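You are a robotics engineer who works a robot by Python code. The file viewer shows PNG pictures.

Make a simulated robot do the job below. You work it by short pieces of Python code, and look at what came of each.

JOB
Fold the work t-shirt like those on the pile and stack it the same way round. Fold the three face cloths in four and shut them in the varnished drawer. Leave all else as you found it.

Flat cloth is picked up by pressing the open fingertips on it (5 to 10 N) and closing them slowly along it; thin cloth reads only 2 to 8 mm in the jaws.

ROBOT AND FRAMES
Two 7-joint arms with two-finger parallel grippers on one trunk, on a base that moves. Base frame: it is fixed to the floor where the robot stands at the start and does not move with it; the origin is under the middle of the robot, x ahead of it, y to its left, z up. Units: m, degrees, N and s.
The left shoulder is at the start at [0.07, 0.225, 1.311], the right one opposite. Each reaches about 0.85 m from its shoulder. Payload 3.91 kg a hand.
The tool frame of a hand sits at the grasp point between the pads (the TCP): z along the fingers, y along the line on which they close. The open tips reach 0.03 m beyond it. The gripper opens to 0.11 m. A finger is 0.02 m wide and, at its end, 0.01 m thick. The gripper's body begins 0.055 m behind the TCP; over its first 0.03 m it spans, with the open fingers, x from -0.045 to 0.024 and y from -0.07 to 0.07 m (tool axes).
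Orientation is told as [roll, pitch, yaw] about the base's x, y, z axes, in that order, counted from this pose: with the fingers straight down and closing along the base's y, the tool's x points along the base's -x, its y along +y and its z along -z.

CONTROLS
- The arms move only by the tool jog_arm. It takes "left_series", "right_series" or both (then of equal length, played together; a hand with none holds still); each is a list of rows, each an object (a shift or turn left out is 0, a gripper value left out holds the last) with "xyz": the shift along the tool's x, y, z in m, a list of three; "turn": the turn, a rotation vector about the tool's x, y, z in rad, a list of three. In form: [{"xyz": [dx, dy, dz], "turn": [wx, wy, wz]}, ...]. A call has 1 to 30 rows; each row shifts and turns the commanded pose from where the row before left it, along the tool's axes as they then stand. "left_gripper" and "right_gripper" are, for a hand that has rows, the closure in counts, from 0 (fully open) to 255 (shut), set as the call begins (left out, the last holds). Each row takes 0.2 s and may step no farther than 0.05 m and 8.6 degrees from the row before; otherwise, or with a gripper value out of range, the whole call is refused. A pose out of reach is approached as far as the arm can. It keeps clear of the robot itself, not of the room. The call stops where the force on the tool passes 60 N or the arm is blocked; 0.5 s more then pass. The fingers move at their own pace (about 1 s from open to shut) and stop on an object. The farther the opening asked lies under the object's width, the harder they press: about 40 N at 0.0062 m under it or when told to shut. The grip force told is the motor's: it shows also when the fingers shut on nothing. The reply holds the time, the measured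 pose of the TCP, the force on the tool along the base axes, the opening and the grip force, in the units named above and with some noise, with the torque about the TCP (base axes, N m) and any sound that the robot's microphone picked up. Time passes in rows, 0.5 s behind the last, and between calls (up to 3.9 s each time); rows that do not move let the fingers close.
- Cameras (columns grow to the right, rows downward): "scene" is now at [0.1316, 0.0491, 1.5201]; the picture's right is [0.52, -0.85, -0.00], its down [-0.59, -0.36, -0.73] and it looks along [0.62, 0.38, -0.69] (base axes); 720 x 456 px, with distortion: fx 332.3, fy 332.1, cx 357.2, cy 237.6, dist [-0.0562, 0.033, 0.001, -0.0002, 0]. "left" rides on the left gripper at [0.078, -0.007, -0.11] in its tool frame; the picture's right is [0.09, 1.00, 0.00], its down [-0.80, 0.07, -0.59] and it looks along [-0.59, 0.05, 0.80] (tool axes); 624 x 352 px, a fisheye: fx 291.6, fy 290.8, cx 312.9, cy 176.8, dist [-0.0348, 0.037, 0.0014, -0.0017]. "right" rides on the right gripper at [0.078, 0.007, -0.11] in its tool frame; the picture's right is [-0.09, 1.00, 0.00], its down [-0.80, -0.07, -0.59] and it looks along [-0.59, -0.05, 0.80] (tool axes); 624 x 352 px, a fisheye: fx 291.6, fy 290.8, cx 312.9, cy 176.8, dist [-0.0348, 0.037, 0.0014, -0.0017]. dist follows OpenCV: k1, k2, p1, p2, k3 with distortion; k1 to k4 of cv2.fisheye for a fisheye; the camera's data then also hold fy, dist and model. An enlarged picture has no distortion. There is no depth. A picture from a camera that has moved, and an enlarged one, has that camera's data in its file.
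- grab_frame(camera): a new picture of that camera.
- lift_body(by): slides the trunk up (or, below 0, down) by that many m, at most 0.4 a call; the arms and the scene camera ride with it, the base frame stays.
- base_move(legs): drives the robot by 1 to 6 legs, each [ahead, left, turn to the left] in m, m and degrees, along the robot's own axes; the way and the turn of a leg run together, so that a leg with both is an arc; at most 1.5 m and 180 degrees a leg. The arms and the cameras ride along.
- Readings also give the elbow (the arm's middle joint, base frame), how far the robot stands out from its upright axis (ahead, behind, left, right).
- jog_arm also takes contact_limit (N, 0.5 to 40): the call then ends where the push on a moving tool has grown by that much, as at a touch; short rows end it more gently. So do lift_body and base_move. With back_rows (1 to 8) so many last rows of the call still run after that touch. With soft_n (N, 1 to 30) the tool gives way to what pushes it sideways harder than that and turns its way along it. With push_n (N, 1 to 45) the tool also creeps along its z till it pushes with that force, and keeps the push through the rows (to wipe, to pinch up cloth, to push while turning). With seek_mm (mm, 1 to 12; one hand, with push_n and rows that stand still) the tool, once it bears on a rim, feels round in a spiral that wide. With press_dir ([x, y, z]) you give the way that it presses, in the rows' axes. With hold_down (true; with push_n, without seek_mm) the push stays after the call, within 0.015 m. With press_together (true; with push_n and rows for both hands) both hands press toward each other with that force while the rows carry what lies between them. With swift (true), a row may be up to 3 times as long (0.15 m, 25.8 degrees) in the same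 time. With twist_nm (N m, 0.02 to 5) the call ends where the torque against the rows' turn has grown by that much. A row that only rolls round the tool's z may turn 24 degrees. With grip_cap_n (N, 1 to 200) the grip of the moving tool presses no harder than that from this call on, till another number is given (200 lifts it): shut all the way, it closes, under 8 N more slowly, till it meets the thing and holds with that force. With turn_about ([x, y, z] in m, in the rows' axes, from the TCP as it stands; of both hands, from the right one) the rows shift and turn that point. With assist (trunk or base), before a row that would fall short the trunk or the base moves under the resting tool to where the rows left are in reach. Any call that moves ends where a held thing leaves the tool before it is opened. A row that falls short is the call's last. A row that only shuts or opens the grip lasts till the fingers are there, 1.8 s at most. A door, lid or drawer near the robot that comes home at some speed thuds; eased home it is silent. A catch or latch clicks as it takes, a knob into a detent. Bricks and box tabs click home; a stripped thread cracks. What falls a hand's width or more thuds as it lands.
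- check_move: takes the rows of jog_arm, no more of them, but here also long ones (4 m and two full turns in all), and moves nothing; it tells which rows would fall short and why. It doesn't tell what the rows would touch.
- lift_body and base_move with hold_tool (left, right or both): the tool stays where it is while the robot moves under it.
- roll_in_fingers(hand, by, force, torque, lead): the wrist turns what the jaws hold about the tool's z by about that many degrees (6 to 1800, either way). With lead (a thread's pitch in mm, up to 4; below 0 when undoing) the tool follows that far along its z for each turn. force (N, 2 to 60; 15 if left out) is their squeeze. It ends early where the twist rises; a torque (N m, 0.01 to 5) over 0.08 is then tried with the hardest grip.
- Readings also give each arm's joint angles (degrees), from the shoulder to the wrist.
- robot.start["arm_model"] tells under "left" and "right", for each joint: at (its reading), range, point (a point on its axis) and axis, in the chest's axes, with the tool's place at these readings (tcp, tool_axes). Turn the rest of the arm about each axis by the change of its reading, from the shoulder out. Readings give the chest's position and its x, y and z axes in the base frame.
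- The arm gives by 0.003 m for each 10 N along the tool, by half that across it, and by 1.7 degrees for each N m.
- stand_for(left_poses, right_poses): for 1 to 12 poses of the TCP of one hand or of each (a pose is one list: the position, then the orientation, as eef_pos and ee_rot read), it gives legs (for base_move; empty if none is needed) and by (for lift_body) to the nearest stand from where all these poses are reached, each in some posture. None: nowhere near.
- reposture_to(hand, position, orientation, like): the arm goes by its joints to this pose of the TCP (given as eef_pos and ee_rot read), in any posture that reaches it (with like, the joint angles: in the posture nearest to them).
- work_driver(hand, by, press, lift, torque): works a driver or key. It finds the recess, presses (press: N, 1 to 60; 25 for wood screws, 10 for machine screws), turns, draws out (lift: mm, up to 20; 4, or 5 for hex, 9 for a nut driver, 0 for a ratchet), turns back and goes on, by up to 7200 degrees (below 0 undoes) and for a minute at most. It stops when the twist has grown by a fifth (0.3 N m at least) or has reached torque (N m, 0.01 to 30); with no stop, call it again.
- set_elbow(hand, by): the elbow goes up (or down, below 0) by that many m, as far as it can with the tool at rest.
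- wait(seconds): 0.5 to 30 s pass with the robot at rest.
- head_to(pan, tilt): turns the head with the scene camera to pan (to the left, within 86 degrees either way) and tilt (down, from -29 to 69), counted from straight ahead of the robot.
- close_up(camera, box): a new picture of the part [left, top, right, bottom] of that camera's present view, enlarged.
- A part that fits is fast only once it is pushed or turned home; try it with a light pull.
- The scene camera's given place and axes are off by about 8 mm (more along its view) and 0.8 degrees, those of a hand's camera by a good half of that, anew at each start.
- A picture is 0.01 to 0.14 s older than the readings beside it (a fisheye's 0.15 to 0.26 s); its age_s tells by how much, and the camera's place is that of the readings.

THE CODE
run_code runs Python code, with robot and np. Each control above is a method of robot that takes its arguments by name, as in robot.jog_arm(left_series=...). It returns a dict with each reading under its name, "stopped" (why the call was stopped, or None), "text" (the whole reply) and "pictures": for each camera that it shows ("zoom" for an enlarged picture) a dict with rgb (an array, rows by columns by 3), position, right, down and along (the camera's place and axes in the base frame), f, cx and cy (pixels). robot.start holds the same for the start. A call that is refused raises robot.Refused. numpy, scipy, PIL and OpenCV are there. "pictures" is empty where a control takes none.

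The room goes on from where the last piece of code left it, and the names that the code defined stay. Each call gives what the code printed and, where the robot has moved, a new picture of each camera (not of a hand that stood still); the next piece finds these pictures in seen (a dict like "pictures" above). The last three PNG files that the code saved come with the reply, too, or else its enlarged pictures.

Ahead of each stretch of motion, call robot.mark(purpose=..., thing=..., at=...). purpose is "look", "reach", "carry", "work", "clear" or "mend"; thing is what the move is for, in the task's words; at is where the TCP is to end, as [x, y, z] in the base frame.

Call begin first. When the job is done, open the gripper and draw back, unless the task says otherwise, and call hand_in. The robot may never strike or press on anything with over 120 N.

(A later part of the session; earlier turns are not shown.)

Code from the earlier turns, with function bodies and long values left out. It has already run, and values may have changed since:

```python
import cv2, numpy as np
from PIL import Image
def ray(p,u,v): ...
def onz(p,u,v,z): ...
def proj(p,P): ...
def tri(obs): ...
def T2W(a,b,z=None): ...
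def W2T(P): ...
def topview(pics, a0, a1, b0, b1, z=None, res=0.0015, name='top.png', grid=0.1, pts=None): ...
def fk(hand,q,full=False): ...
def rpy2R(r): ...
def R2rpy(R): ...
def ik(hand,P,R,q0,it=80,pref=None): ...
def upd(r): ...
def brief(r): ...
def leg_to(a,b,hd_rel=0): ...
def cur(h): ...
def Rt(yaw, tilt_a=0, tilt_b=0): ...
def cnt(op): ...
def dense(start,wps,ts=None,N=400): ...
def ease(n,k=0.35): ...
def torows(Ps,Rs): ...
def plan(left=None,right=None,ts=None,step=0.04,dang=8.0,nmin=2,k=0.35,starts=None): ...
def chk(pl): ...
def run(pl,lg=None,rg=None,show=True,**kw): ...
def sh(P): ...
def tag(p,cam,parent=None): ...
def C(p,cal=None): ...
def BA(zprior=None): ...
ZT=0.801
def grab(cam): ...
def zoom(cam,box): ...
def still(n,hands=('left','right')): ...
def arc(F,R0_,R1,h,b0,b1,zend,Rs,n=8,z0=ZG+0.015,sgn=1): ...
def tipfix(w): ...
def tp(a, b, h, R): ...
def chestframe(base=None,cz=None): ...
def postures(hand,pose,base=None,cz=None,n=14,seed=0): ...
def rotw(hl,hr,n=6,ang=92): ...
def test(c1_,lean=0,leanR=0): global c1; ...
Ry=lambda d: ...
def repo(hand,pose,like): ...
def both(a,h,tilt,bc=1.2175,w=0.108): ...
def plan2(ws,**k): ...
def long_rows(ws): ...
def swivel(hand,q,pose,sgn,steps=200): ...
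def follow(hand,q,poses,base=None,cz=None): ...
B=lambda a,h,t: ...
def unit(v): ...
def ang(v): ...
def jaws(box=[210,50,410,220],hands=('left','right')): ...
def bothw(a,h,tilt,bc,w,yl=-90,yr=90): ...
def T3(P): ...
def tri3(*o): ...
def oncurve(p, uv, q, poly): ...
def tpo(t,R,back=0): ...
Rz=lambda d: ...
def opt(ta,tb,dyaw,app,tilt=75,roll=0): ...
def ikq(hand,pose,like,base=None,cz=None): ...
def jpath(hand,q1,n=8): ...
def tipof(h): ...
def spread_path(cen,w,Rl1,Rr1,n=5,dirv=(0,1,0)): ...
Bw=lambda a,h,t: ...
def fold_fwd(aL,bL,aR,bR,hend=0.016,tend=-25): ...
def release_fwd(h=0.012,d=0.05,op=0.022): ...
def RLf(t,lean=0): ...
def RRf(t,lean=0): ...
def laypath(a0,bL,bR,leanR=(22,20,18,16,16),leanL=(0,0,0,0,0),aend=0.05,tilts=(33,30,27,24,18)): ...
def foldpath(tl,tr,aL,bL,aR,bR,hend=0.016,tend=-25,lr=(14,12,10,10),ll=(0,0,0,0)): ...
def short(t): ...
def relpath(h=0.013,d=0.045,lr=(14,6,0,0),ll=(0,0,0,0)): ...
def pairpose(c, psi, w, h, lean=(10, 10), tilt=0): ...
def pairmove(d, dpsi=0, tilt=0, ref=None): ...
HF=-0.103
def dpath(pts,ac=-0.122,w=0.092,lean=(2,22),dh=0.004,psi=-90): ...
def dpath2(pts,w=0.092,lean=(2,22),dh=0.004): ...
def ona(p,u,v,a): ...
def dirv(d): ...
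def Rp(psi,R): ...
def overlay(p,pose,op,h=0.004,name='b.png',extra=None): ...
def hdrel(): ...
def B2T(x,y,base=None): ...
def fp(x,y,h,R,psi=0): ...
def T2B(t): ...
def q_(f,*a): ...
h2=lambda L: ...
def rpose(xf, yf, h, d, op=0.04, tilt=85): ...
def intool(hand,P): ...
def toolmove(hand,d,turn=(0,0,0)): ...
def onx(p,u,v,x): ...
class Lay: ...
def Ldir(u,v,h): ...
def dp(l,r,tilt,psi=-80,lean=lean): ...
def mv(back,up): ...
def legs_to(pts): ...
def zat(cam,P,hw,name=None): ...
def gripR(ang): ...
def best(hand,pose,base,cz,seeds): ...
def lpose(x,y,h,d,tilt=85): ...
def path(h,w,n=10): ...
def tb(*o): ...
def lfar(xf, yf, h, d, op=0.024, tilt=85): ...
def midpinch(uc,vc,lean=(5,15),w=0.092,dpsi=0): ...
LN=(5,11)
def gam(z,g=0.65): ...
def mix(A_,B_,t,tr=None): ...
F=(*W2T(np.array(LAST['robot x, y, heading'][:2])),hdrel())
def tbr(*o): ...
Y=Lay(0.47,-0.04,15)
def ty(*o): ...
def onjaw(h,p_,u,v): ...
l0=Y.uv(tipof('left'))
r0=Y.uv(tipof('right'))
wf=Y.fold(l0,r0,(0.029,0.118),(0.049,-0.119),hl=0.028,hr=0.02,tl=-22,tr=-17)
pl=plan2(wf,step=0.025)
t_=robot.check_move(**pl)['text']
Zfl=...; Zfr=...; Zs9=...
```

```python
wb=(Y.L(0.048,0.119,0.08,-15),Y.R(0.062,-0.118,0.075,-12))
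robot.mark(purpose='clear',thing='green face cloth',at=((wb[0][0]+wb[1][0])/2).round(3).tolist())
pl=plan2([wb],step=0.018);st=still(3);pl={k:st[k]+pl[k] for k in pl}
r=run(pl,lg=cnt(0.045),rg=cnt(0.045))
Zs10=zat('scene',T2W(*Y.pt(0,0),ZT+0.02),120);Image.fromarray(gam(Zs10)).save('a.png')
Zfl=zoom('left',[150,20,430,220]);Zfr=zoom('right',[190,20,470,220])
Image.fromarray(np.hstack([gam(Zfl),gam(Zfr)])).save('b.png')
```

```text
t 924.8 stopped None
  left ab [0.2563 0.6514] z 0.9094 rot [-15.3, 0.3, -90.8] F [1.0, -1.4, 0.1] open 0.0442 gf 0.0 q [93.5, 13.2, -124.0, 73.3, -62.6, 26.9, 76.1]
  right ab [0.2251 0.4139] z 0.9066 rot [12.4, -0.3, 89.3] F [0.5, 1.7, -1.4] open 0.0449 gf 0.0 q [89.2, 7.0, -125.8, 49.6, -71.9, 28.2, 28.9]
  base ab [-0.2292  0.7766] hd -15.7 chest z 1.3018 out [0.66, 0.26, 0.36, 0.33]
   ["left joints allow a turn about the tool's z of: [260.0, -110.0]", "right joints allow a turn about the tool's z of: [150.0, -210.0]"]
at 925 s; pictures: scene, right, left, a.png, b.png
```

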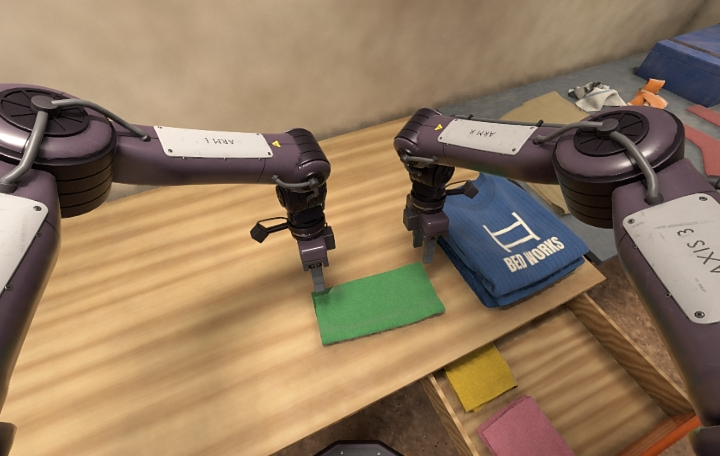

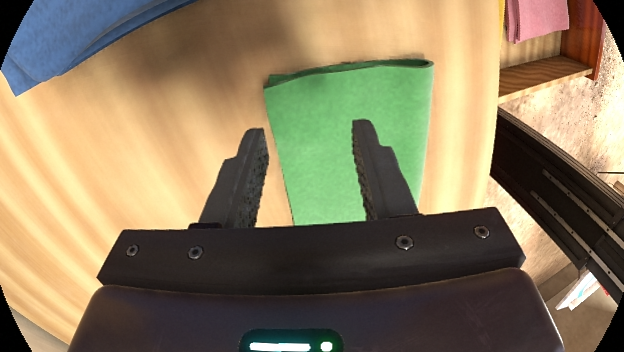

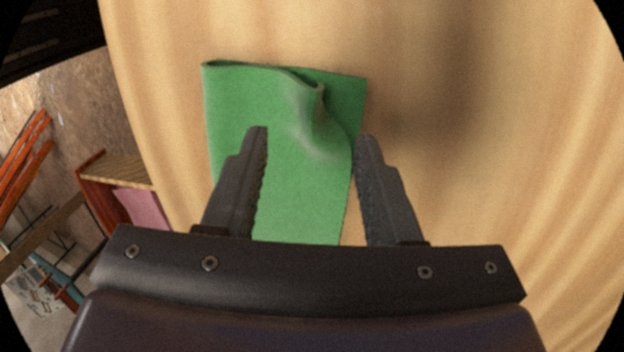

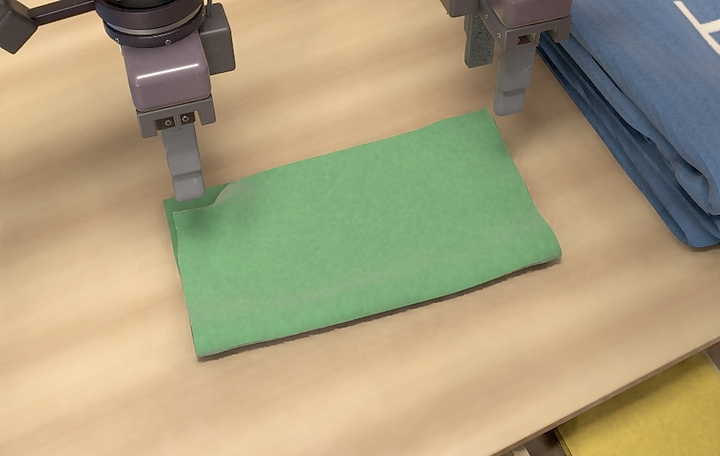

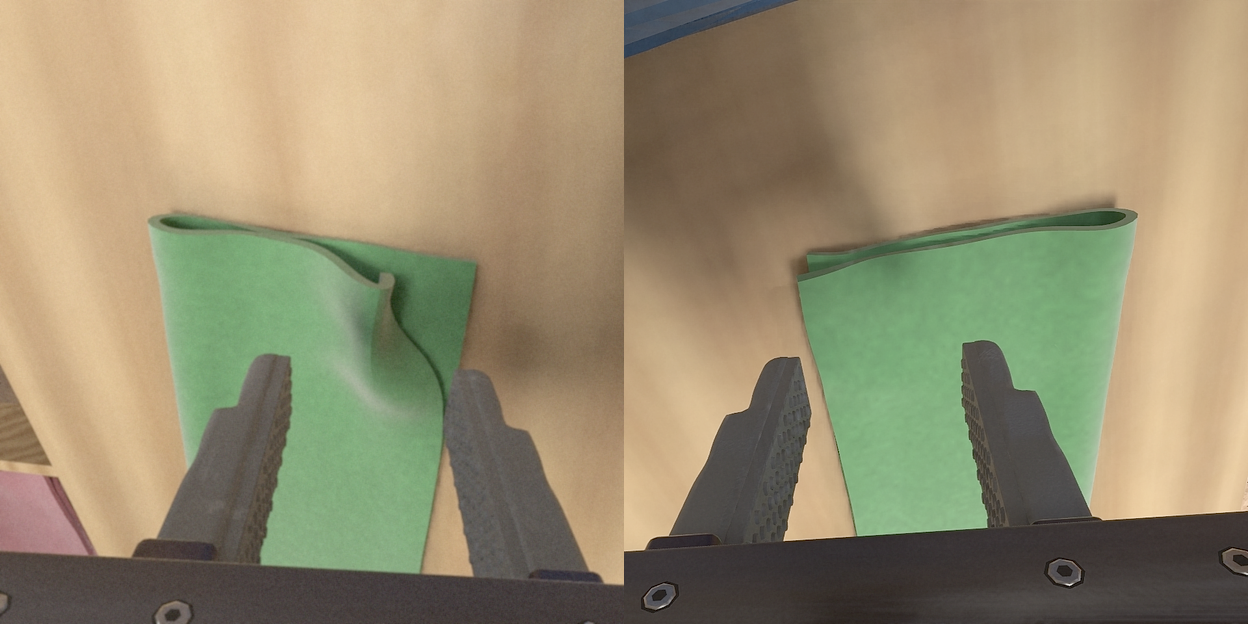

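```python
Pk=T2W(*Y.pt(0.04,0.12),ZT+0.02)
K1=zat('left',Pk,45);K2=zat('scene',Pk,26);K3=zat('right',Pk,40)
for n_,z_ in zip('abc',(K1,K2,K3)): Image.fromarray(gam(z_,0.8)).save(n_+'.png')
```

```text
at 925 s; pictures: a.png, b.png, c.png
```

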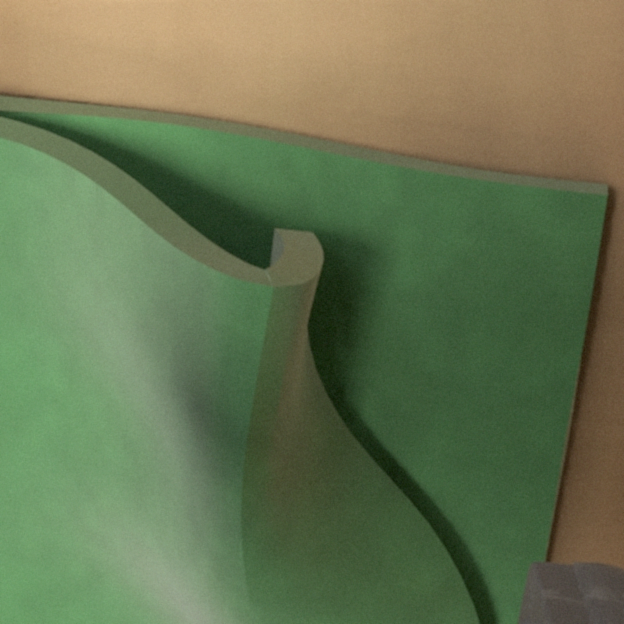

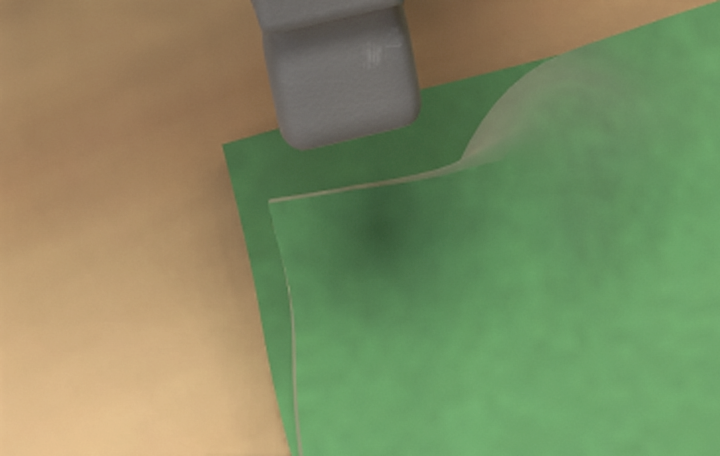

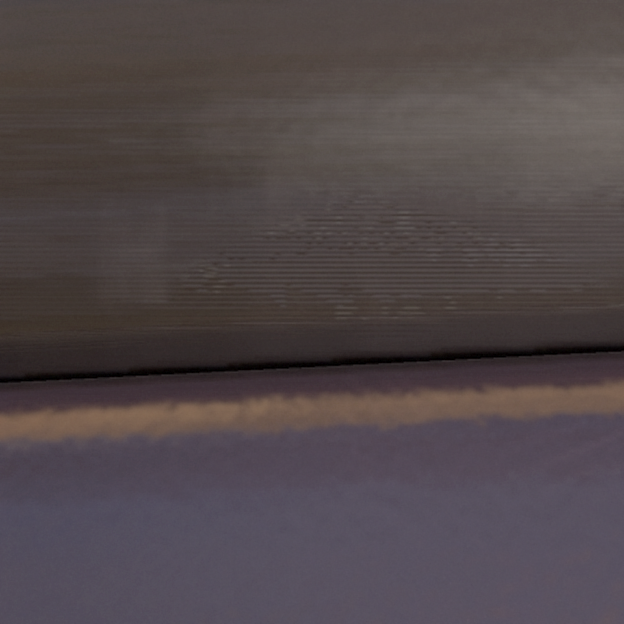

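```python
wp=midpinch(0.003,-0.004,lean=LN,w=0.088)
wp[-1]=pairpose(Y.pt(0.003,-0.004),Y.psi-90,0.088,0.011,LN)
up=[pairpose(Y.pt(0.003,-0.004),Y.psi-90,0.088,0.1,LN),pairpose(Y.pt(-0.02,0.0),Y.psi-87,0.088,0.19,LN)]
t0_=robot.check_move(**long_rows(wp+up))['text']
pl=plan2(wp,step=0.03);t_=robot.check_move(**pl)['text'];print(t0_,t_)
if 'every row' in t_ and 'every row' in t0_:
    robot.mark(purpose='reach',thing='green face cloth middle line',at=((wp[-1][0][0]+wp[-1][1][0])/2).round(3).tolist())
    r=run(pl,lg=cnt(0.066),rg=cnt(0.066),show=False)
    r=run(still(7),push_n=8)
    print(Y.uv(tipof('left')),Y.uv(tipof('right')))
```

```text
every row is in reach every row is in reach
t 930.8 stopped None
  left ab [0.2303 0.5315] z 0.8365 rot [0.1, -4.7, 179.6] F [0.7, -0.7, 8.4] open 0.0663 gf 0.0 q [79.8, -10.8, -125.2, 45.4, -59.2, 19.3, -11.4]
  right ab [0.1356 0.5489] z 0.8371 rot [-0.2, -11.1, -0.7] F [-2.8, 0.7, 8.6] open 0.0657 gf 0.1 q [70.9, 25.4, -106.3, 96.2, -60.0, -28.8, 141.5]
  base ab [-0.2292  0.7766] hd -15.7 chest z 1.3022 out [0.63, 0.26, 0.29, 0.41]
   ["left joints allow a turn about the tool's z of: [40.0, -250.0]", "right joints allow a turn about the tool's z of: [150.0, -160.0]"]
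[ 0.0481 -0.0042  0.0056] [-0.0399 -0.003   0.0067]
at 931 s; pictures: scene, right, left
```

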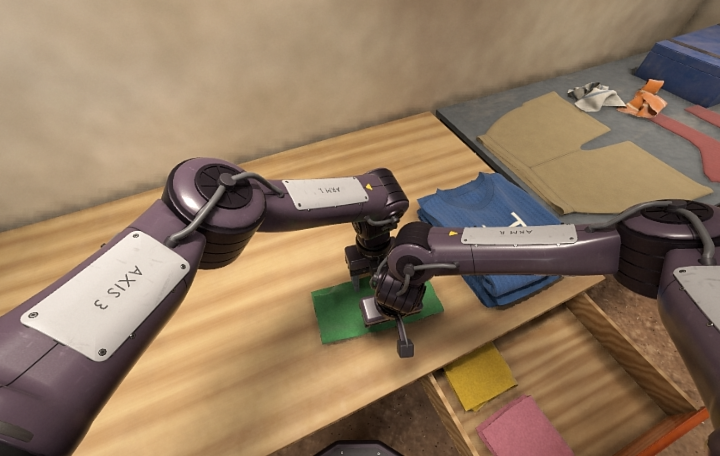

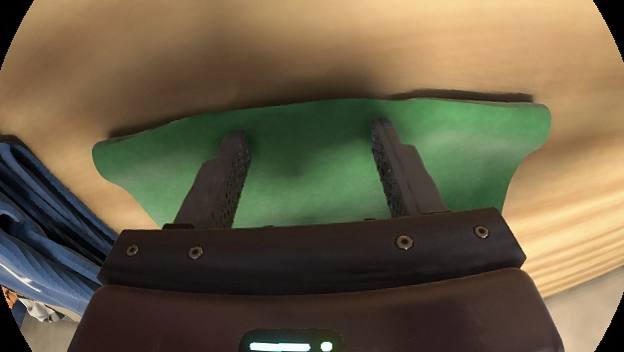

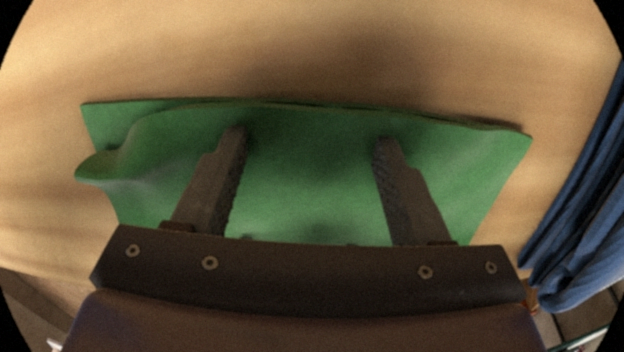

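```python
robot.mark(purpose='work',thing='green face cloth middle line',at=((wp[-1][0][0]+wp[-1][1][0])/2).round(3).tolist())
r=run(still(14),lg=255,rg=255,push_n=8,grip_cap_n=7)
Image.fromarray(np.hstack([gam(zoom(h,[190,30,430,240])) for h in('left','right')])).save('b.png')
```

```text
t 937.8 stopped None
  left ab [0.2303 0.5315] z 0.8372 rot [0.0, -4.4, 179.6] F [2.1, -1.0, 8.2] open 0.0162 gf 5.2 q [79.9, -10.7, -125.0, 45.7, -59.3, 18.8, -11.4]
  right ab [0.1369 0.5488] z 0.8371 rot [0.1, -11.3, -0.4] F [-0.6, 0.8, 8.2] open 0.0191 gf 5.6 q [70.6, 25.7, -105.9, 96.2, -59.7, -28.9, 140.5]
  base ab [-0.2292  0.7766] hd -15.7 chest z 1.3022 out [0.63, 0.26, 0.29, 0.41]
   ["left joints allow a turn about the tool's z of: [50.0, -250.0]", "right joints allow a turn about the tool's z of: [150.0, -160.0]"]
at 938 s; pictures: scene, right, left, b.png
```

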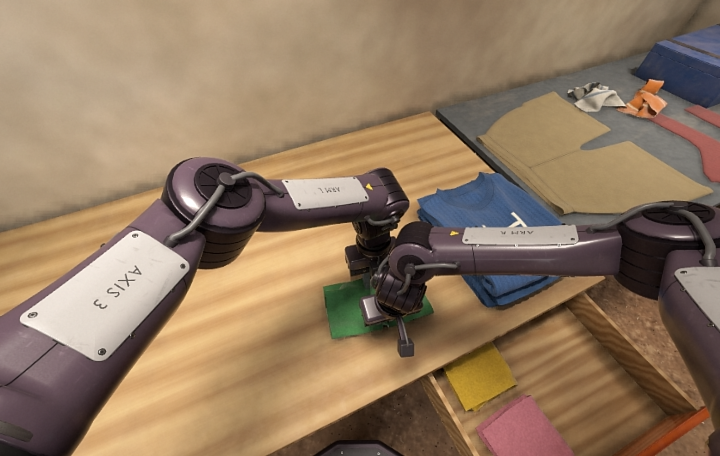

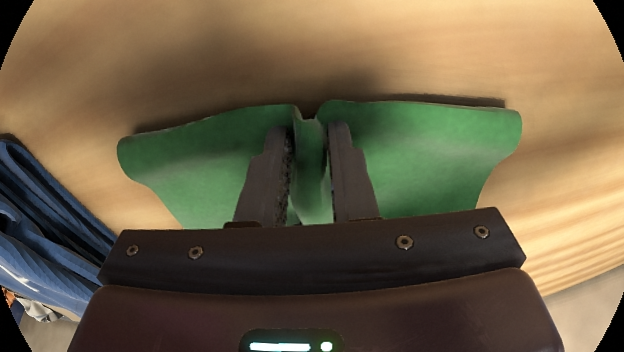

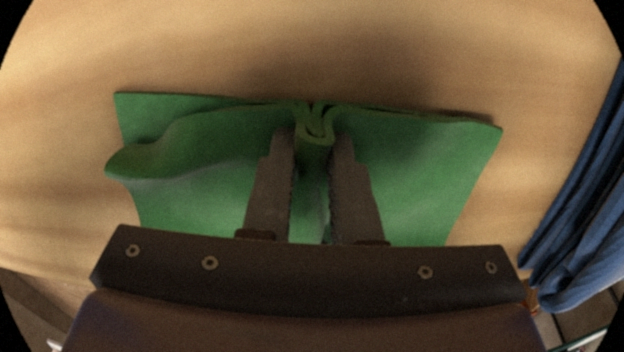

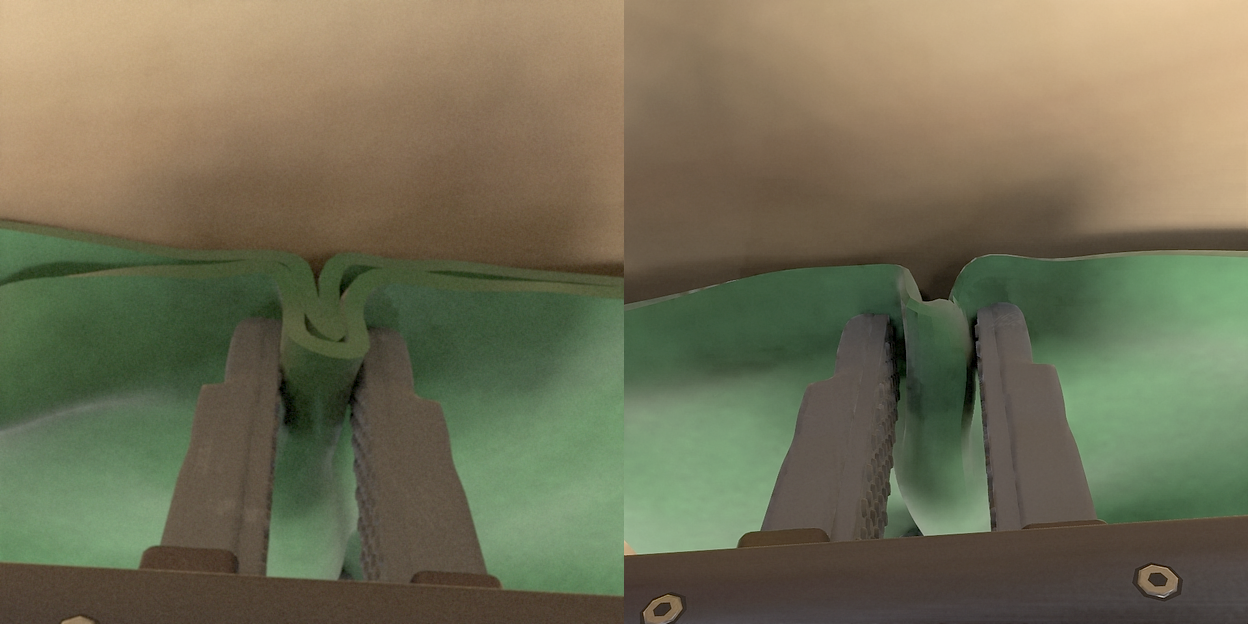

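```python
wq=[pairmove((0,0,0.08)),pairmove((-0.015,0.005,0.16),dpsi=6),pairpose(B2T(0.41,-0.01,F),F[2]-38,0.087,0.19,LN,3),pairpose(B2T(0.38,0.04,F),F[2]-6,0.087,0.18,LN,8)]
pl=plan2(wq,step=0.025,dang=7);st=still(3);pl={k:st[k]+pl[k] for k in pl}
t_=robot.check_move(**pl)['text'];print(len(pl['left_series']),t_)
if 'every row' in t_:
    robot.mark(purpose='carry',thing='green face cloth',at=T2W(-0.184,0.21,ZT+HF+0.06).round(3).tolist())
    r=run(pl,lg=255,rg=255,grip_cap_n=14)
    Zl11=zoom('left',[170,0,450,220]);Zr11=zoom('right',[170,0,450,220])
    Image.fromarray(np.hstack([gam(Zl11),gam(Zr11)])).save('b.png')
    Zs11=zat('scene',T2W(*B2T(0.38,0.04,F),ZT+0.12),80);Image.fromarray(gam(Zs11)).save('a.png')
```

```text
29 every row is in reach
t 944.8 stopped None
  left ab [0.154  0.6973] z 1.0074 rot [7.5, -5.3, -112.6] F [0.9, -2.7, -1.3] open 0.0122 gf 12.7 q [99.8, 36.4, -107.4, 124.8, -69.6, -6.8, 80.1]
  right ab [0.1033 0.6145] z 1.007 rot [-8.0, -10.8, 69.5] F [-2.1, 2.9, -0.5] open 0.0122 gf 12.7 q [98.6, 24.8, -106.1, 122.5, -66.4, -10.2, 101.4]
  base ab [-0.2292  0.7766] hd -15.7 chest z 1.3027 out [0.43, 0.26, 0.46, 0.4]
   ["left joints allow a turn about the tool's z of: [260.0, -90.0]", "right joints allow a turn about the tool's z of: [70.0, -170.0]"]
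at 945 s; pictures: scene, right, left, b.png, a.png
```

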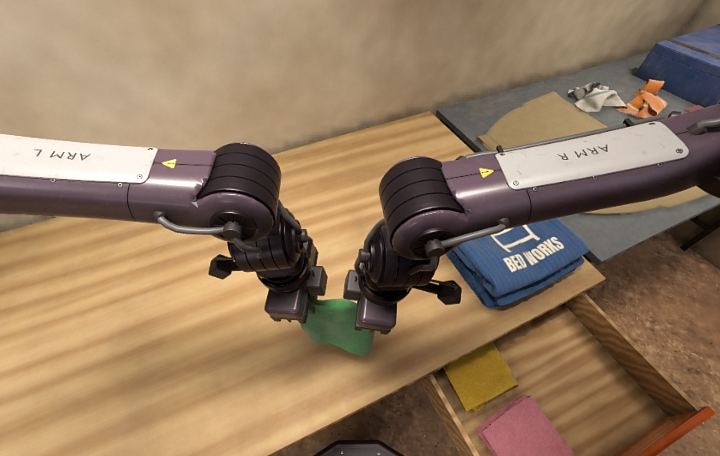

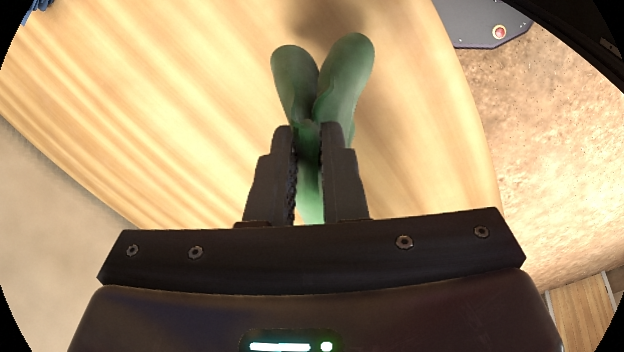

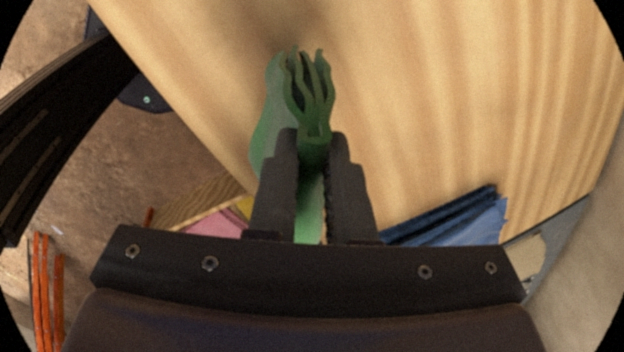

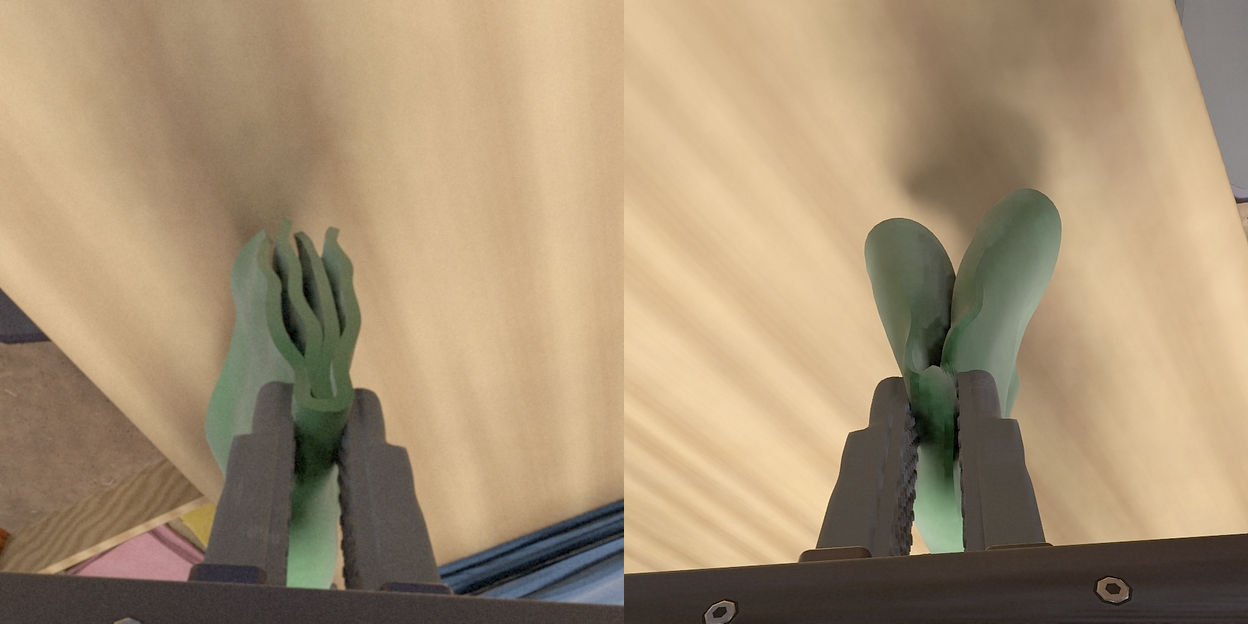

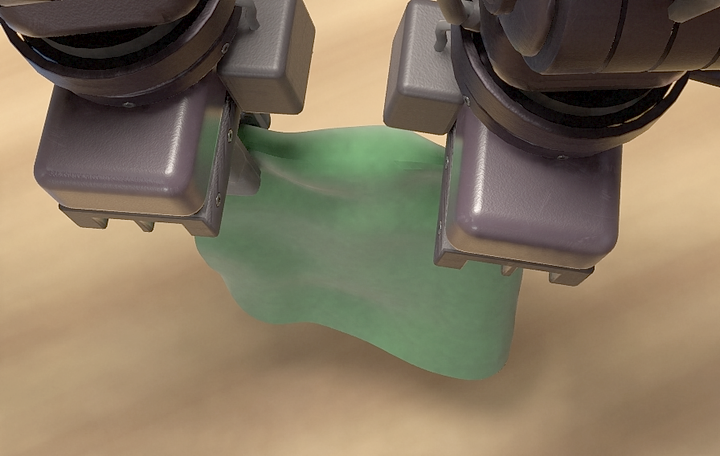

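```python
K1=zoom('left',[255,30,350,125]);Image.fromarray(gam(K1,0.6)).save('a.png')
K2=zat('scene',T2W(*B2T(0.38,0.09,F),ZT+0.09),28);Image.fromarray(gam(K2,0.7)).save('b.png')
GP=dict(w=0.087,lean=LN,dh=0.001);aC=-0.186
cg=[(aC,0.02,0.22,22,-90),(aC,-0.012,0.165,27,-90),(aC,0.0,0.138,27,-90),(aC,0.04,0.123,27,-90),(aC,0.083,0.112,27,-90),(aC,0.128,0.09,27,-90),(aC,0.173,0.057,27,-90),(aC,0.21,0.038,27,-90)]
wc=dpath2(cg,**GP)
for base,cz in[((-0.23,0.70,-84),1.30),((-0.23,0.70,-84),1.25),((-0.23,0.68,-86),1.27)]:
    print(base,cz)
    for i in(0,1,2,7):
        print('   ',i,best('left',wc[i][0],base,cz,[[90,20,-115,80,-65,-5,70]]),best('right',wc[i][1],base,cz,[[85,35,-110,80,-60,-5,70]]))
```

```text
(-0.23, 0.7, -84) 1.3
    0 (29, array([  83.,    6., -104.,   49.,  -55.,   -5.,   37.])) (31, array([  82.,   18., -100.,   62.,  -53.,  -10.,   46.]))
    1 (21, array([  75.,   -2., -104.,   32.,  -44.,   -5.,   29.])) (36, array([  75.,   13., -100.,   50.,  -42.,  -12.,   37.]))
    2 (22, array([  72.,   -1., -104.,   33.,  -42.,   -7.,   28.])) (37, array([  72.,   14., -101.,   50.,  -40.,  -13.,   36.]))
    7 (36, array([  61.,   23., -111.,   82.,  -27.,  -38.,   36.])) (39, array([  57.,   28., -108.,   86.,  -23.,  -41.,   40.]))
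(-0.23, 0.7, -84) 1.25
    0 (25, array([  89.,    7., -104.,   53.,  -59.,   -3.,   41.])) (27, array([  88.,   20., -100.,   66.,  -57.,   -7.,   49.]))
    1 (26, array([  81.,    3., -103.,   42.,  -49.,   -7.,   33.])) (36, array([  80.,   16., -100.,   56.,  -48.,  -12.,   41.]))
    2 (27, array([  78.,    4., -103.,   44.,  -47.,   -9.,   33.])) (39, array([  77.,   17., -100.,   58.,  -45.,  -14.,   40.]))
    7 (38, array([  66.,   26., -109.,   91.,  -36.,  -39.,   43.])) (41, array([  62.,   31., -106.,   95.,  -32.,  -43.,   47.]))
(-0.23, 0.68, -86) 1.27
    0 (26, array([  88.,   14., -104.,   63.,  -58.,   -8.,   45.])) (28, array([  86.,   19., -100.,   68.,  -56.,  -10.,   50.]))
    1 (33, array([  80.,   10., -103.,   53.,  -48.,  -12.,   36.])) (38, array([  78.,   15., -100.,   58.,  -46.,  -14.,   41.]))
    2 (34, array([  77.,   11., -103.,   54.,  -45.,  -14.,   36.])) (38, array([  75.,   15., -100.,   59.,  -43.,  -16.,   40.]))
    7 (36, array([  63.,   29., -111.,   93.,  -31.,  -42.,   41.])) (39, array([  60.,   28., -108.,   93.,  -28.,  -44.,   44.]))
at 945 s; pictures: a.png, b.png
```

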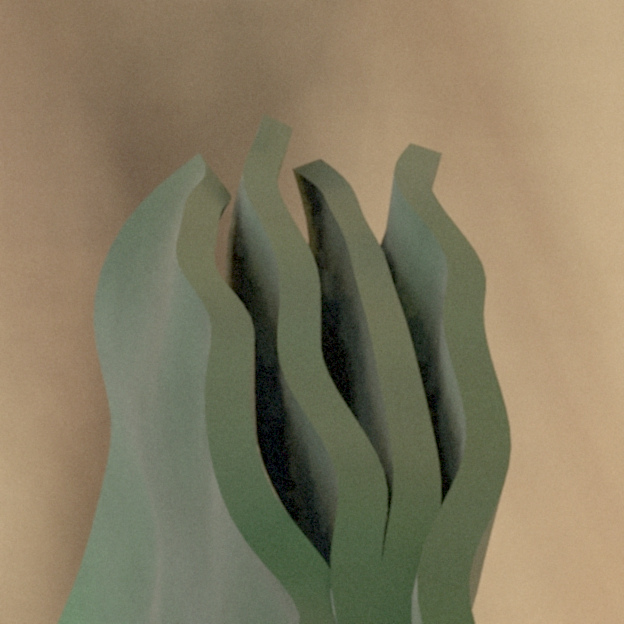

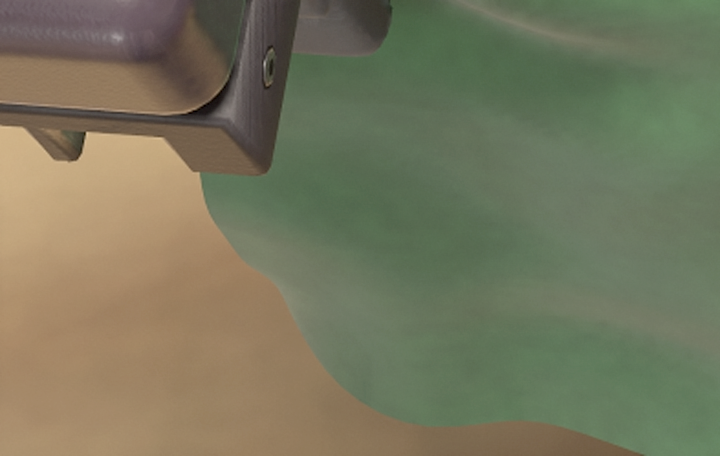

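```python
upd(robot.base_move(legs=legs_to([(-0.23,0.70,-85)])))
c1=dpath2([(aC+0.008,0.15,0.26,16,-90),(aC,0.03,0.225,24,-90),(aC,-0.012,0.195,27,-90)],**GP)
pl=plan2(c1,step=0.03);t_=robot.check_move(**pl)['text'];print(len(pl['left_series']),t_)
if 'every row' in t_:
    r=run(pl)
    Zr12=zoom('right',[190,0,470,240]);Zl12=zoom('left',[150,0,430,240])
    Image.fromarray(np.hstack([gam(Zl12,0.8),gam(Zr12,0.8)])).save('b.png')
    print(tipof('left')-[0,0,HF],tipof('right')-[0,0,HF])
```

```text
16 every row is in reach
t 952.9 stopped None
  left ab [-0.1416  0.0007] z 0.9195 rot [27.0, -4.5, -173.4] F [-0.2, -1.1, -2.2] open 0.0122 gf 12.5 q [83.3, 0.5, -115.0, 42.0, -43.8, -0.7, 41.5]
  right ab [-0.2366 -0.0003] z 0.9203 rot [-27.3, -10.0, 14.0] F [1.3, 1.9, -0.1] open 0.0122 gf 11.5 q [86.1, 13.5, -116.6, 56.8, -39.1, -3.5, 51.5]
  base ab [-0.2252  0.7046] hd -75.4 chest z 1.3019 out [0.74, 0.26, 0.29, 0.36]
   ["left joints allow a turn about the tool's z of: [240.0, -250.0]", "right joints allow a turn about the tool's z of: [150.0, -170.0]"]
[-0.1443 -0.0128  0.1949] [-0.2308 -0.0136  0.196 ]
at 954 s; pictures: scene, right, left, b.png
```

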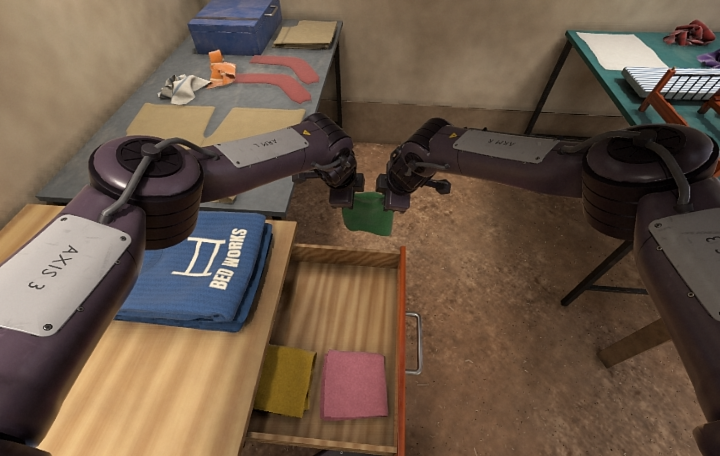

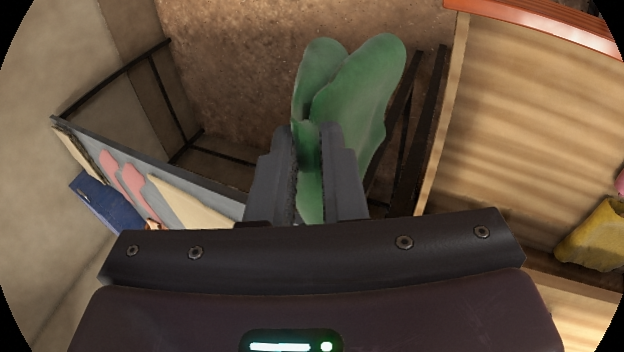

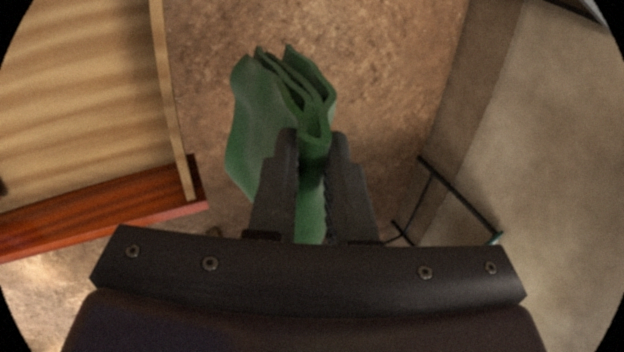

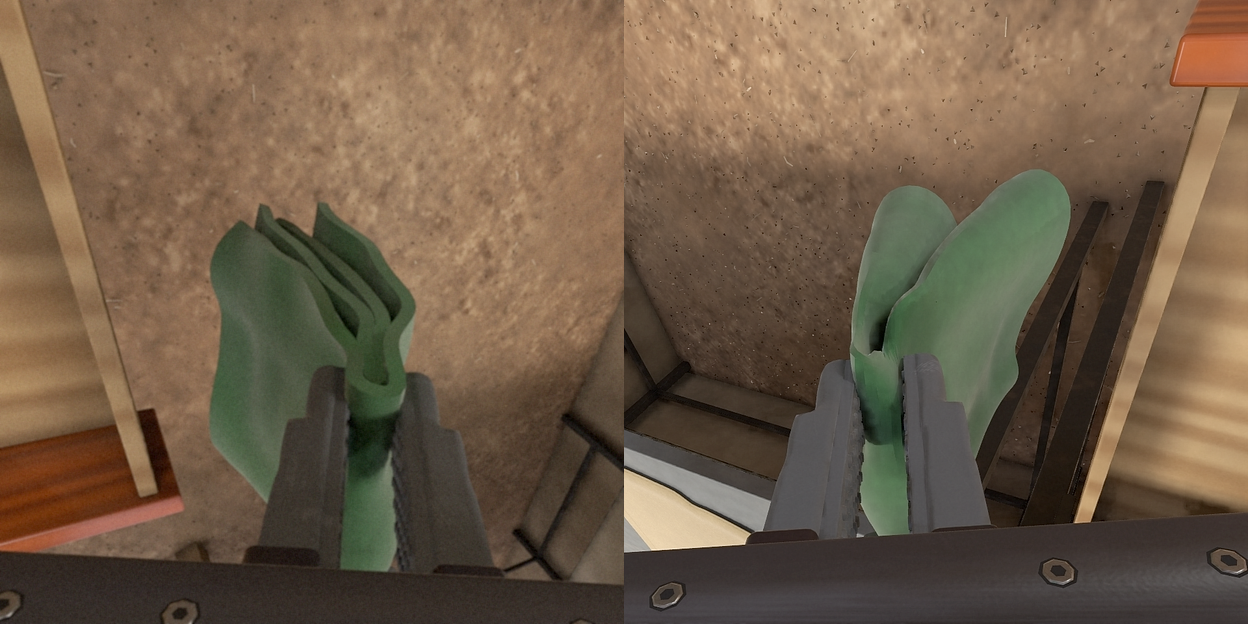

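```python
c3=dpath2([(aC,-0.002,0.155,27,-90),(aC,0.015,0.133,27,-90),(aC,0.045,0.122,27,-90),(aC,0.083,0.112,27,-90),(aC,0.128,0.09,27,-90),(aC,0.173,0.057,27,-90),(aC,0.212,0.037,27,-90)],**GP)
pl=plan2(c3,step=0.02);t_=robot.check_move(**pl)['text'];print(len(pl['left_series']),t_)
if 'every row' in t_:
    robot.mark(purpose='carry',thing='green face cloth',at=((c3[-1][0][0]+c3[-1][1][0])/2).round(3).tolist())
    r=run(pl)
    Zr13=zoom('right',[90,0,400,240]);Zl13=zoom('left',[230,0,540,240])
    Image.fromarray(np.hstack([gam(Zl13),gam(Zr13)])).save('b.png')
    Zs13=zat('scene',T2W(aC,0.16,ZT+HF),70);Image.fromarray(gam(Zs13)).save('a.png')
```

```text
20 every row is in reach
t 959.2 stopped None
  left ab [-0.1386  0.2255] z 0.7611 rot [27.0, -4.5, -173.3] F [-0.6, -2.2, -3.9] open 0.0122 gf 12.4 q [70.4, 17.2, -125.9, 82.7, -25.4, -33.6, 50.7]
  right ab [-0.235   0.2259] z 0.762 rot [-27.5, -9.6, 14.1] F [2.2, 0.5, 1.6] open 0.0122 gf 11.5 q [68.6, 21.8, -124.6, 86.4, -21.7, -36.9, 55.3]
  base ab [-0.2252  0.7046] hd -75.4 chest z 1.3032 out [0.51, 0.26, 0.38, 0.4]
   ["left joints allow a turn about the tool's z of: [240.0, -260.0]", "right joints allow a turn about the tool's z of: [150.0, -160.0]"]
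at 959 s; pictures: scene, right, left, b.png, a.png
```

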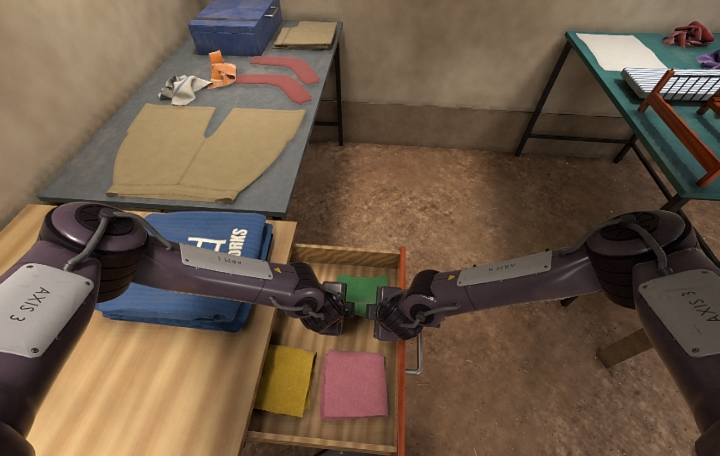

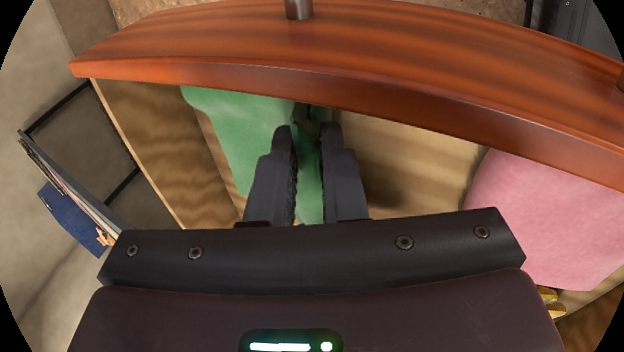

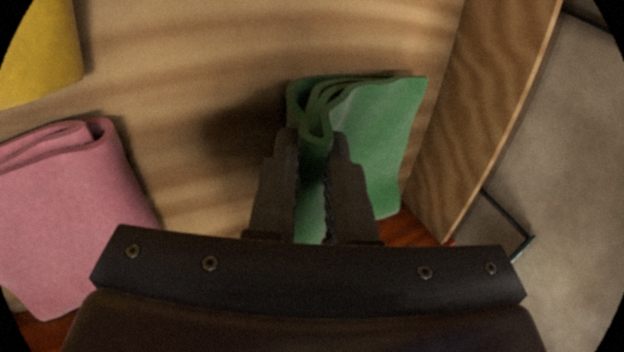

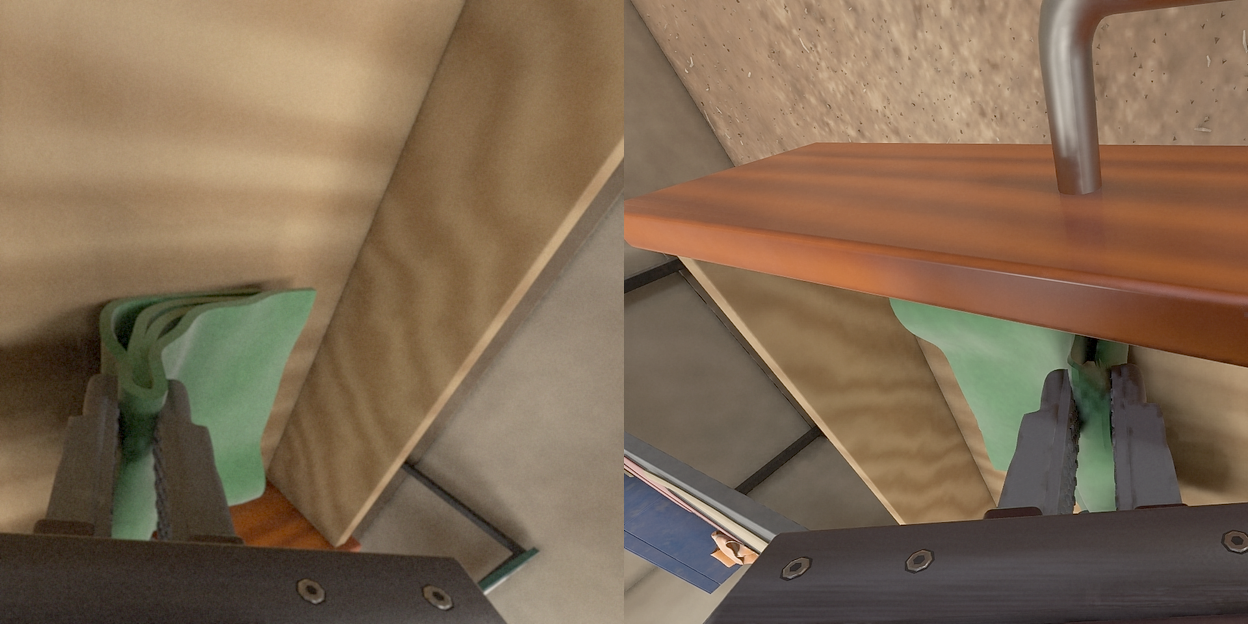

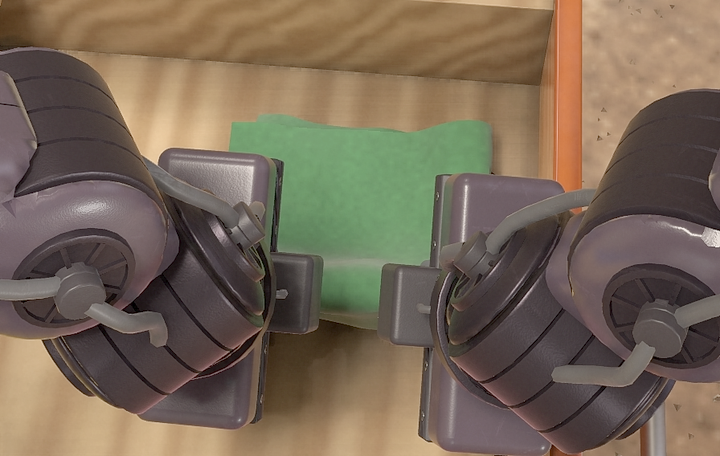

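```python
c4=dpath2([(aC+0.002,0.23,0.031,29,-90)],**GP)
r=run(plan2(c4,step=0.012),show=False)
c5=dpath2([(aC+0.002,0.241,0.046,29,-90),(aC+0.002,0.258,0.09,23,-90)],**GP)
robot.mark(purpose='clear',thing='green face cloth',at=((c5[-1][0][0]+c5[-1][1][0])/2).round(3).tolist())
pl=plan2(c5,step=0.015);st=still(4);pl={k:st[k]+pl[k] for k in pl}
r=run(pl,lg=cnt(0.055),rg=cnt(0.055))
Zr14=zoom('right',[90,0,400,240]);Zl14=zoom('left',[230,0,540,240])
Image.fromarray(np.hstack([gam(Zl14),gam(Zr14)])).save('b.png')
Zs14=zat('scene',T2W(aC,0.18,ZT+HF),70);Image.fromarray(gam(Zs14)).save('a.png')
```

```text
t 963.8 stopped None
  left ab [-0.138   0.2691] z 0.8158 rot [23.0, -4.9, -172.7] F [-0.6, -2.3, -2.0] open 0.0541 gf 0.0 q [72.8, 25.4, -117.8, 98.2, -38.6, -37.9, 55.4]
  right ab [-0.2326  0.2705] z 0.8158 rot [-23.2, -10.1, 13.3] F [0.6, 2.0, 1.0] open 0.0548 gf 0.0 q [71.8, 27.5, -118.6, 101.0, -34.6, -40.4, 62.7]
  base ab [-0.2252  0.7046] hd -75.4 chest z 1.3034 out [0.49, 0.26, 0.41, 0.42]
   ["left joints allow a turn about the tool's z of: [170.0, -170.0]", "right joints allow a turn about the tool's z of: [150.0, -160.0]"]
at 964 s; pictures: scene, right, left, b.png, a.png
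```

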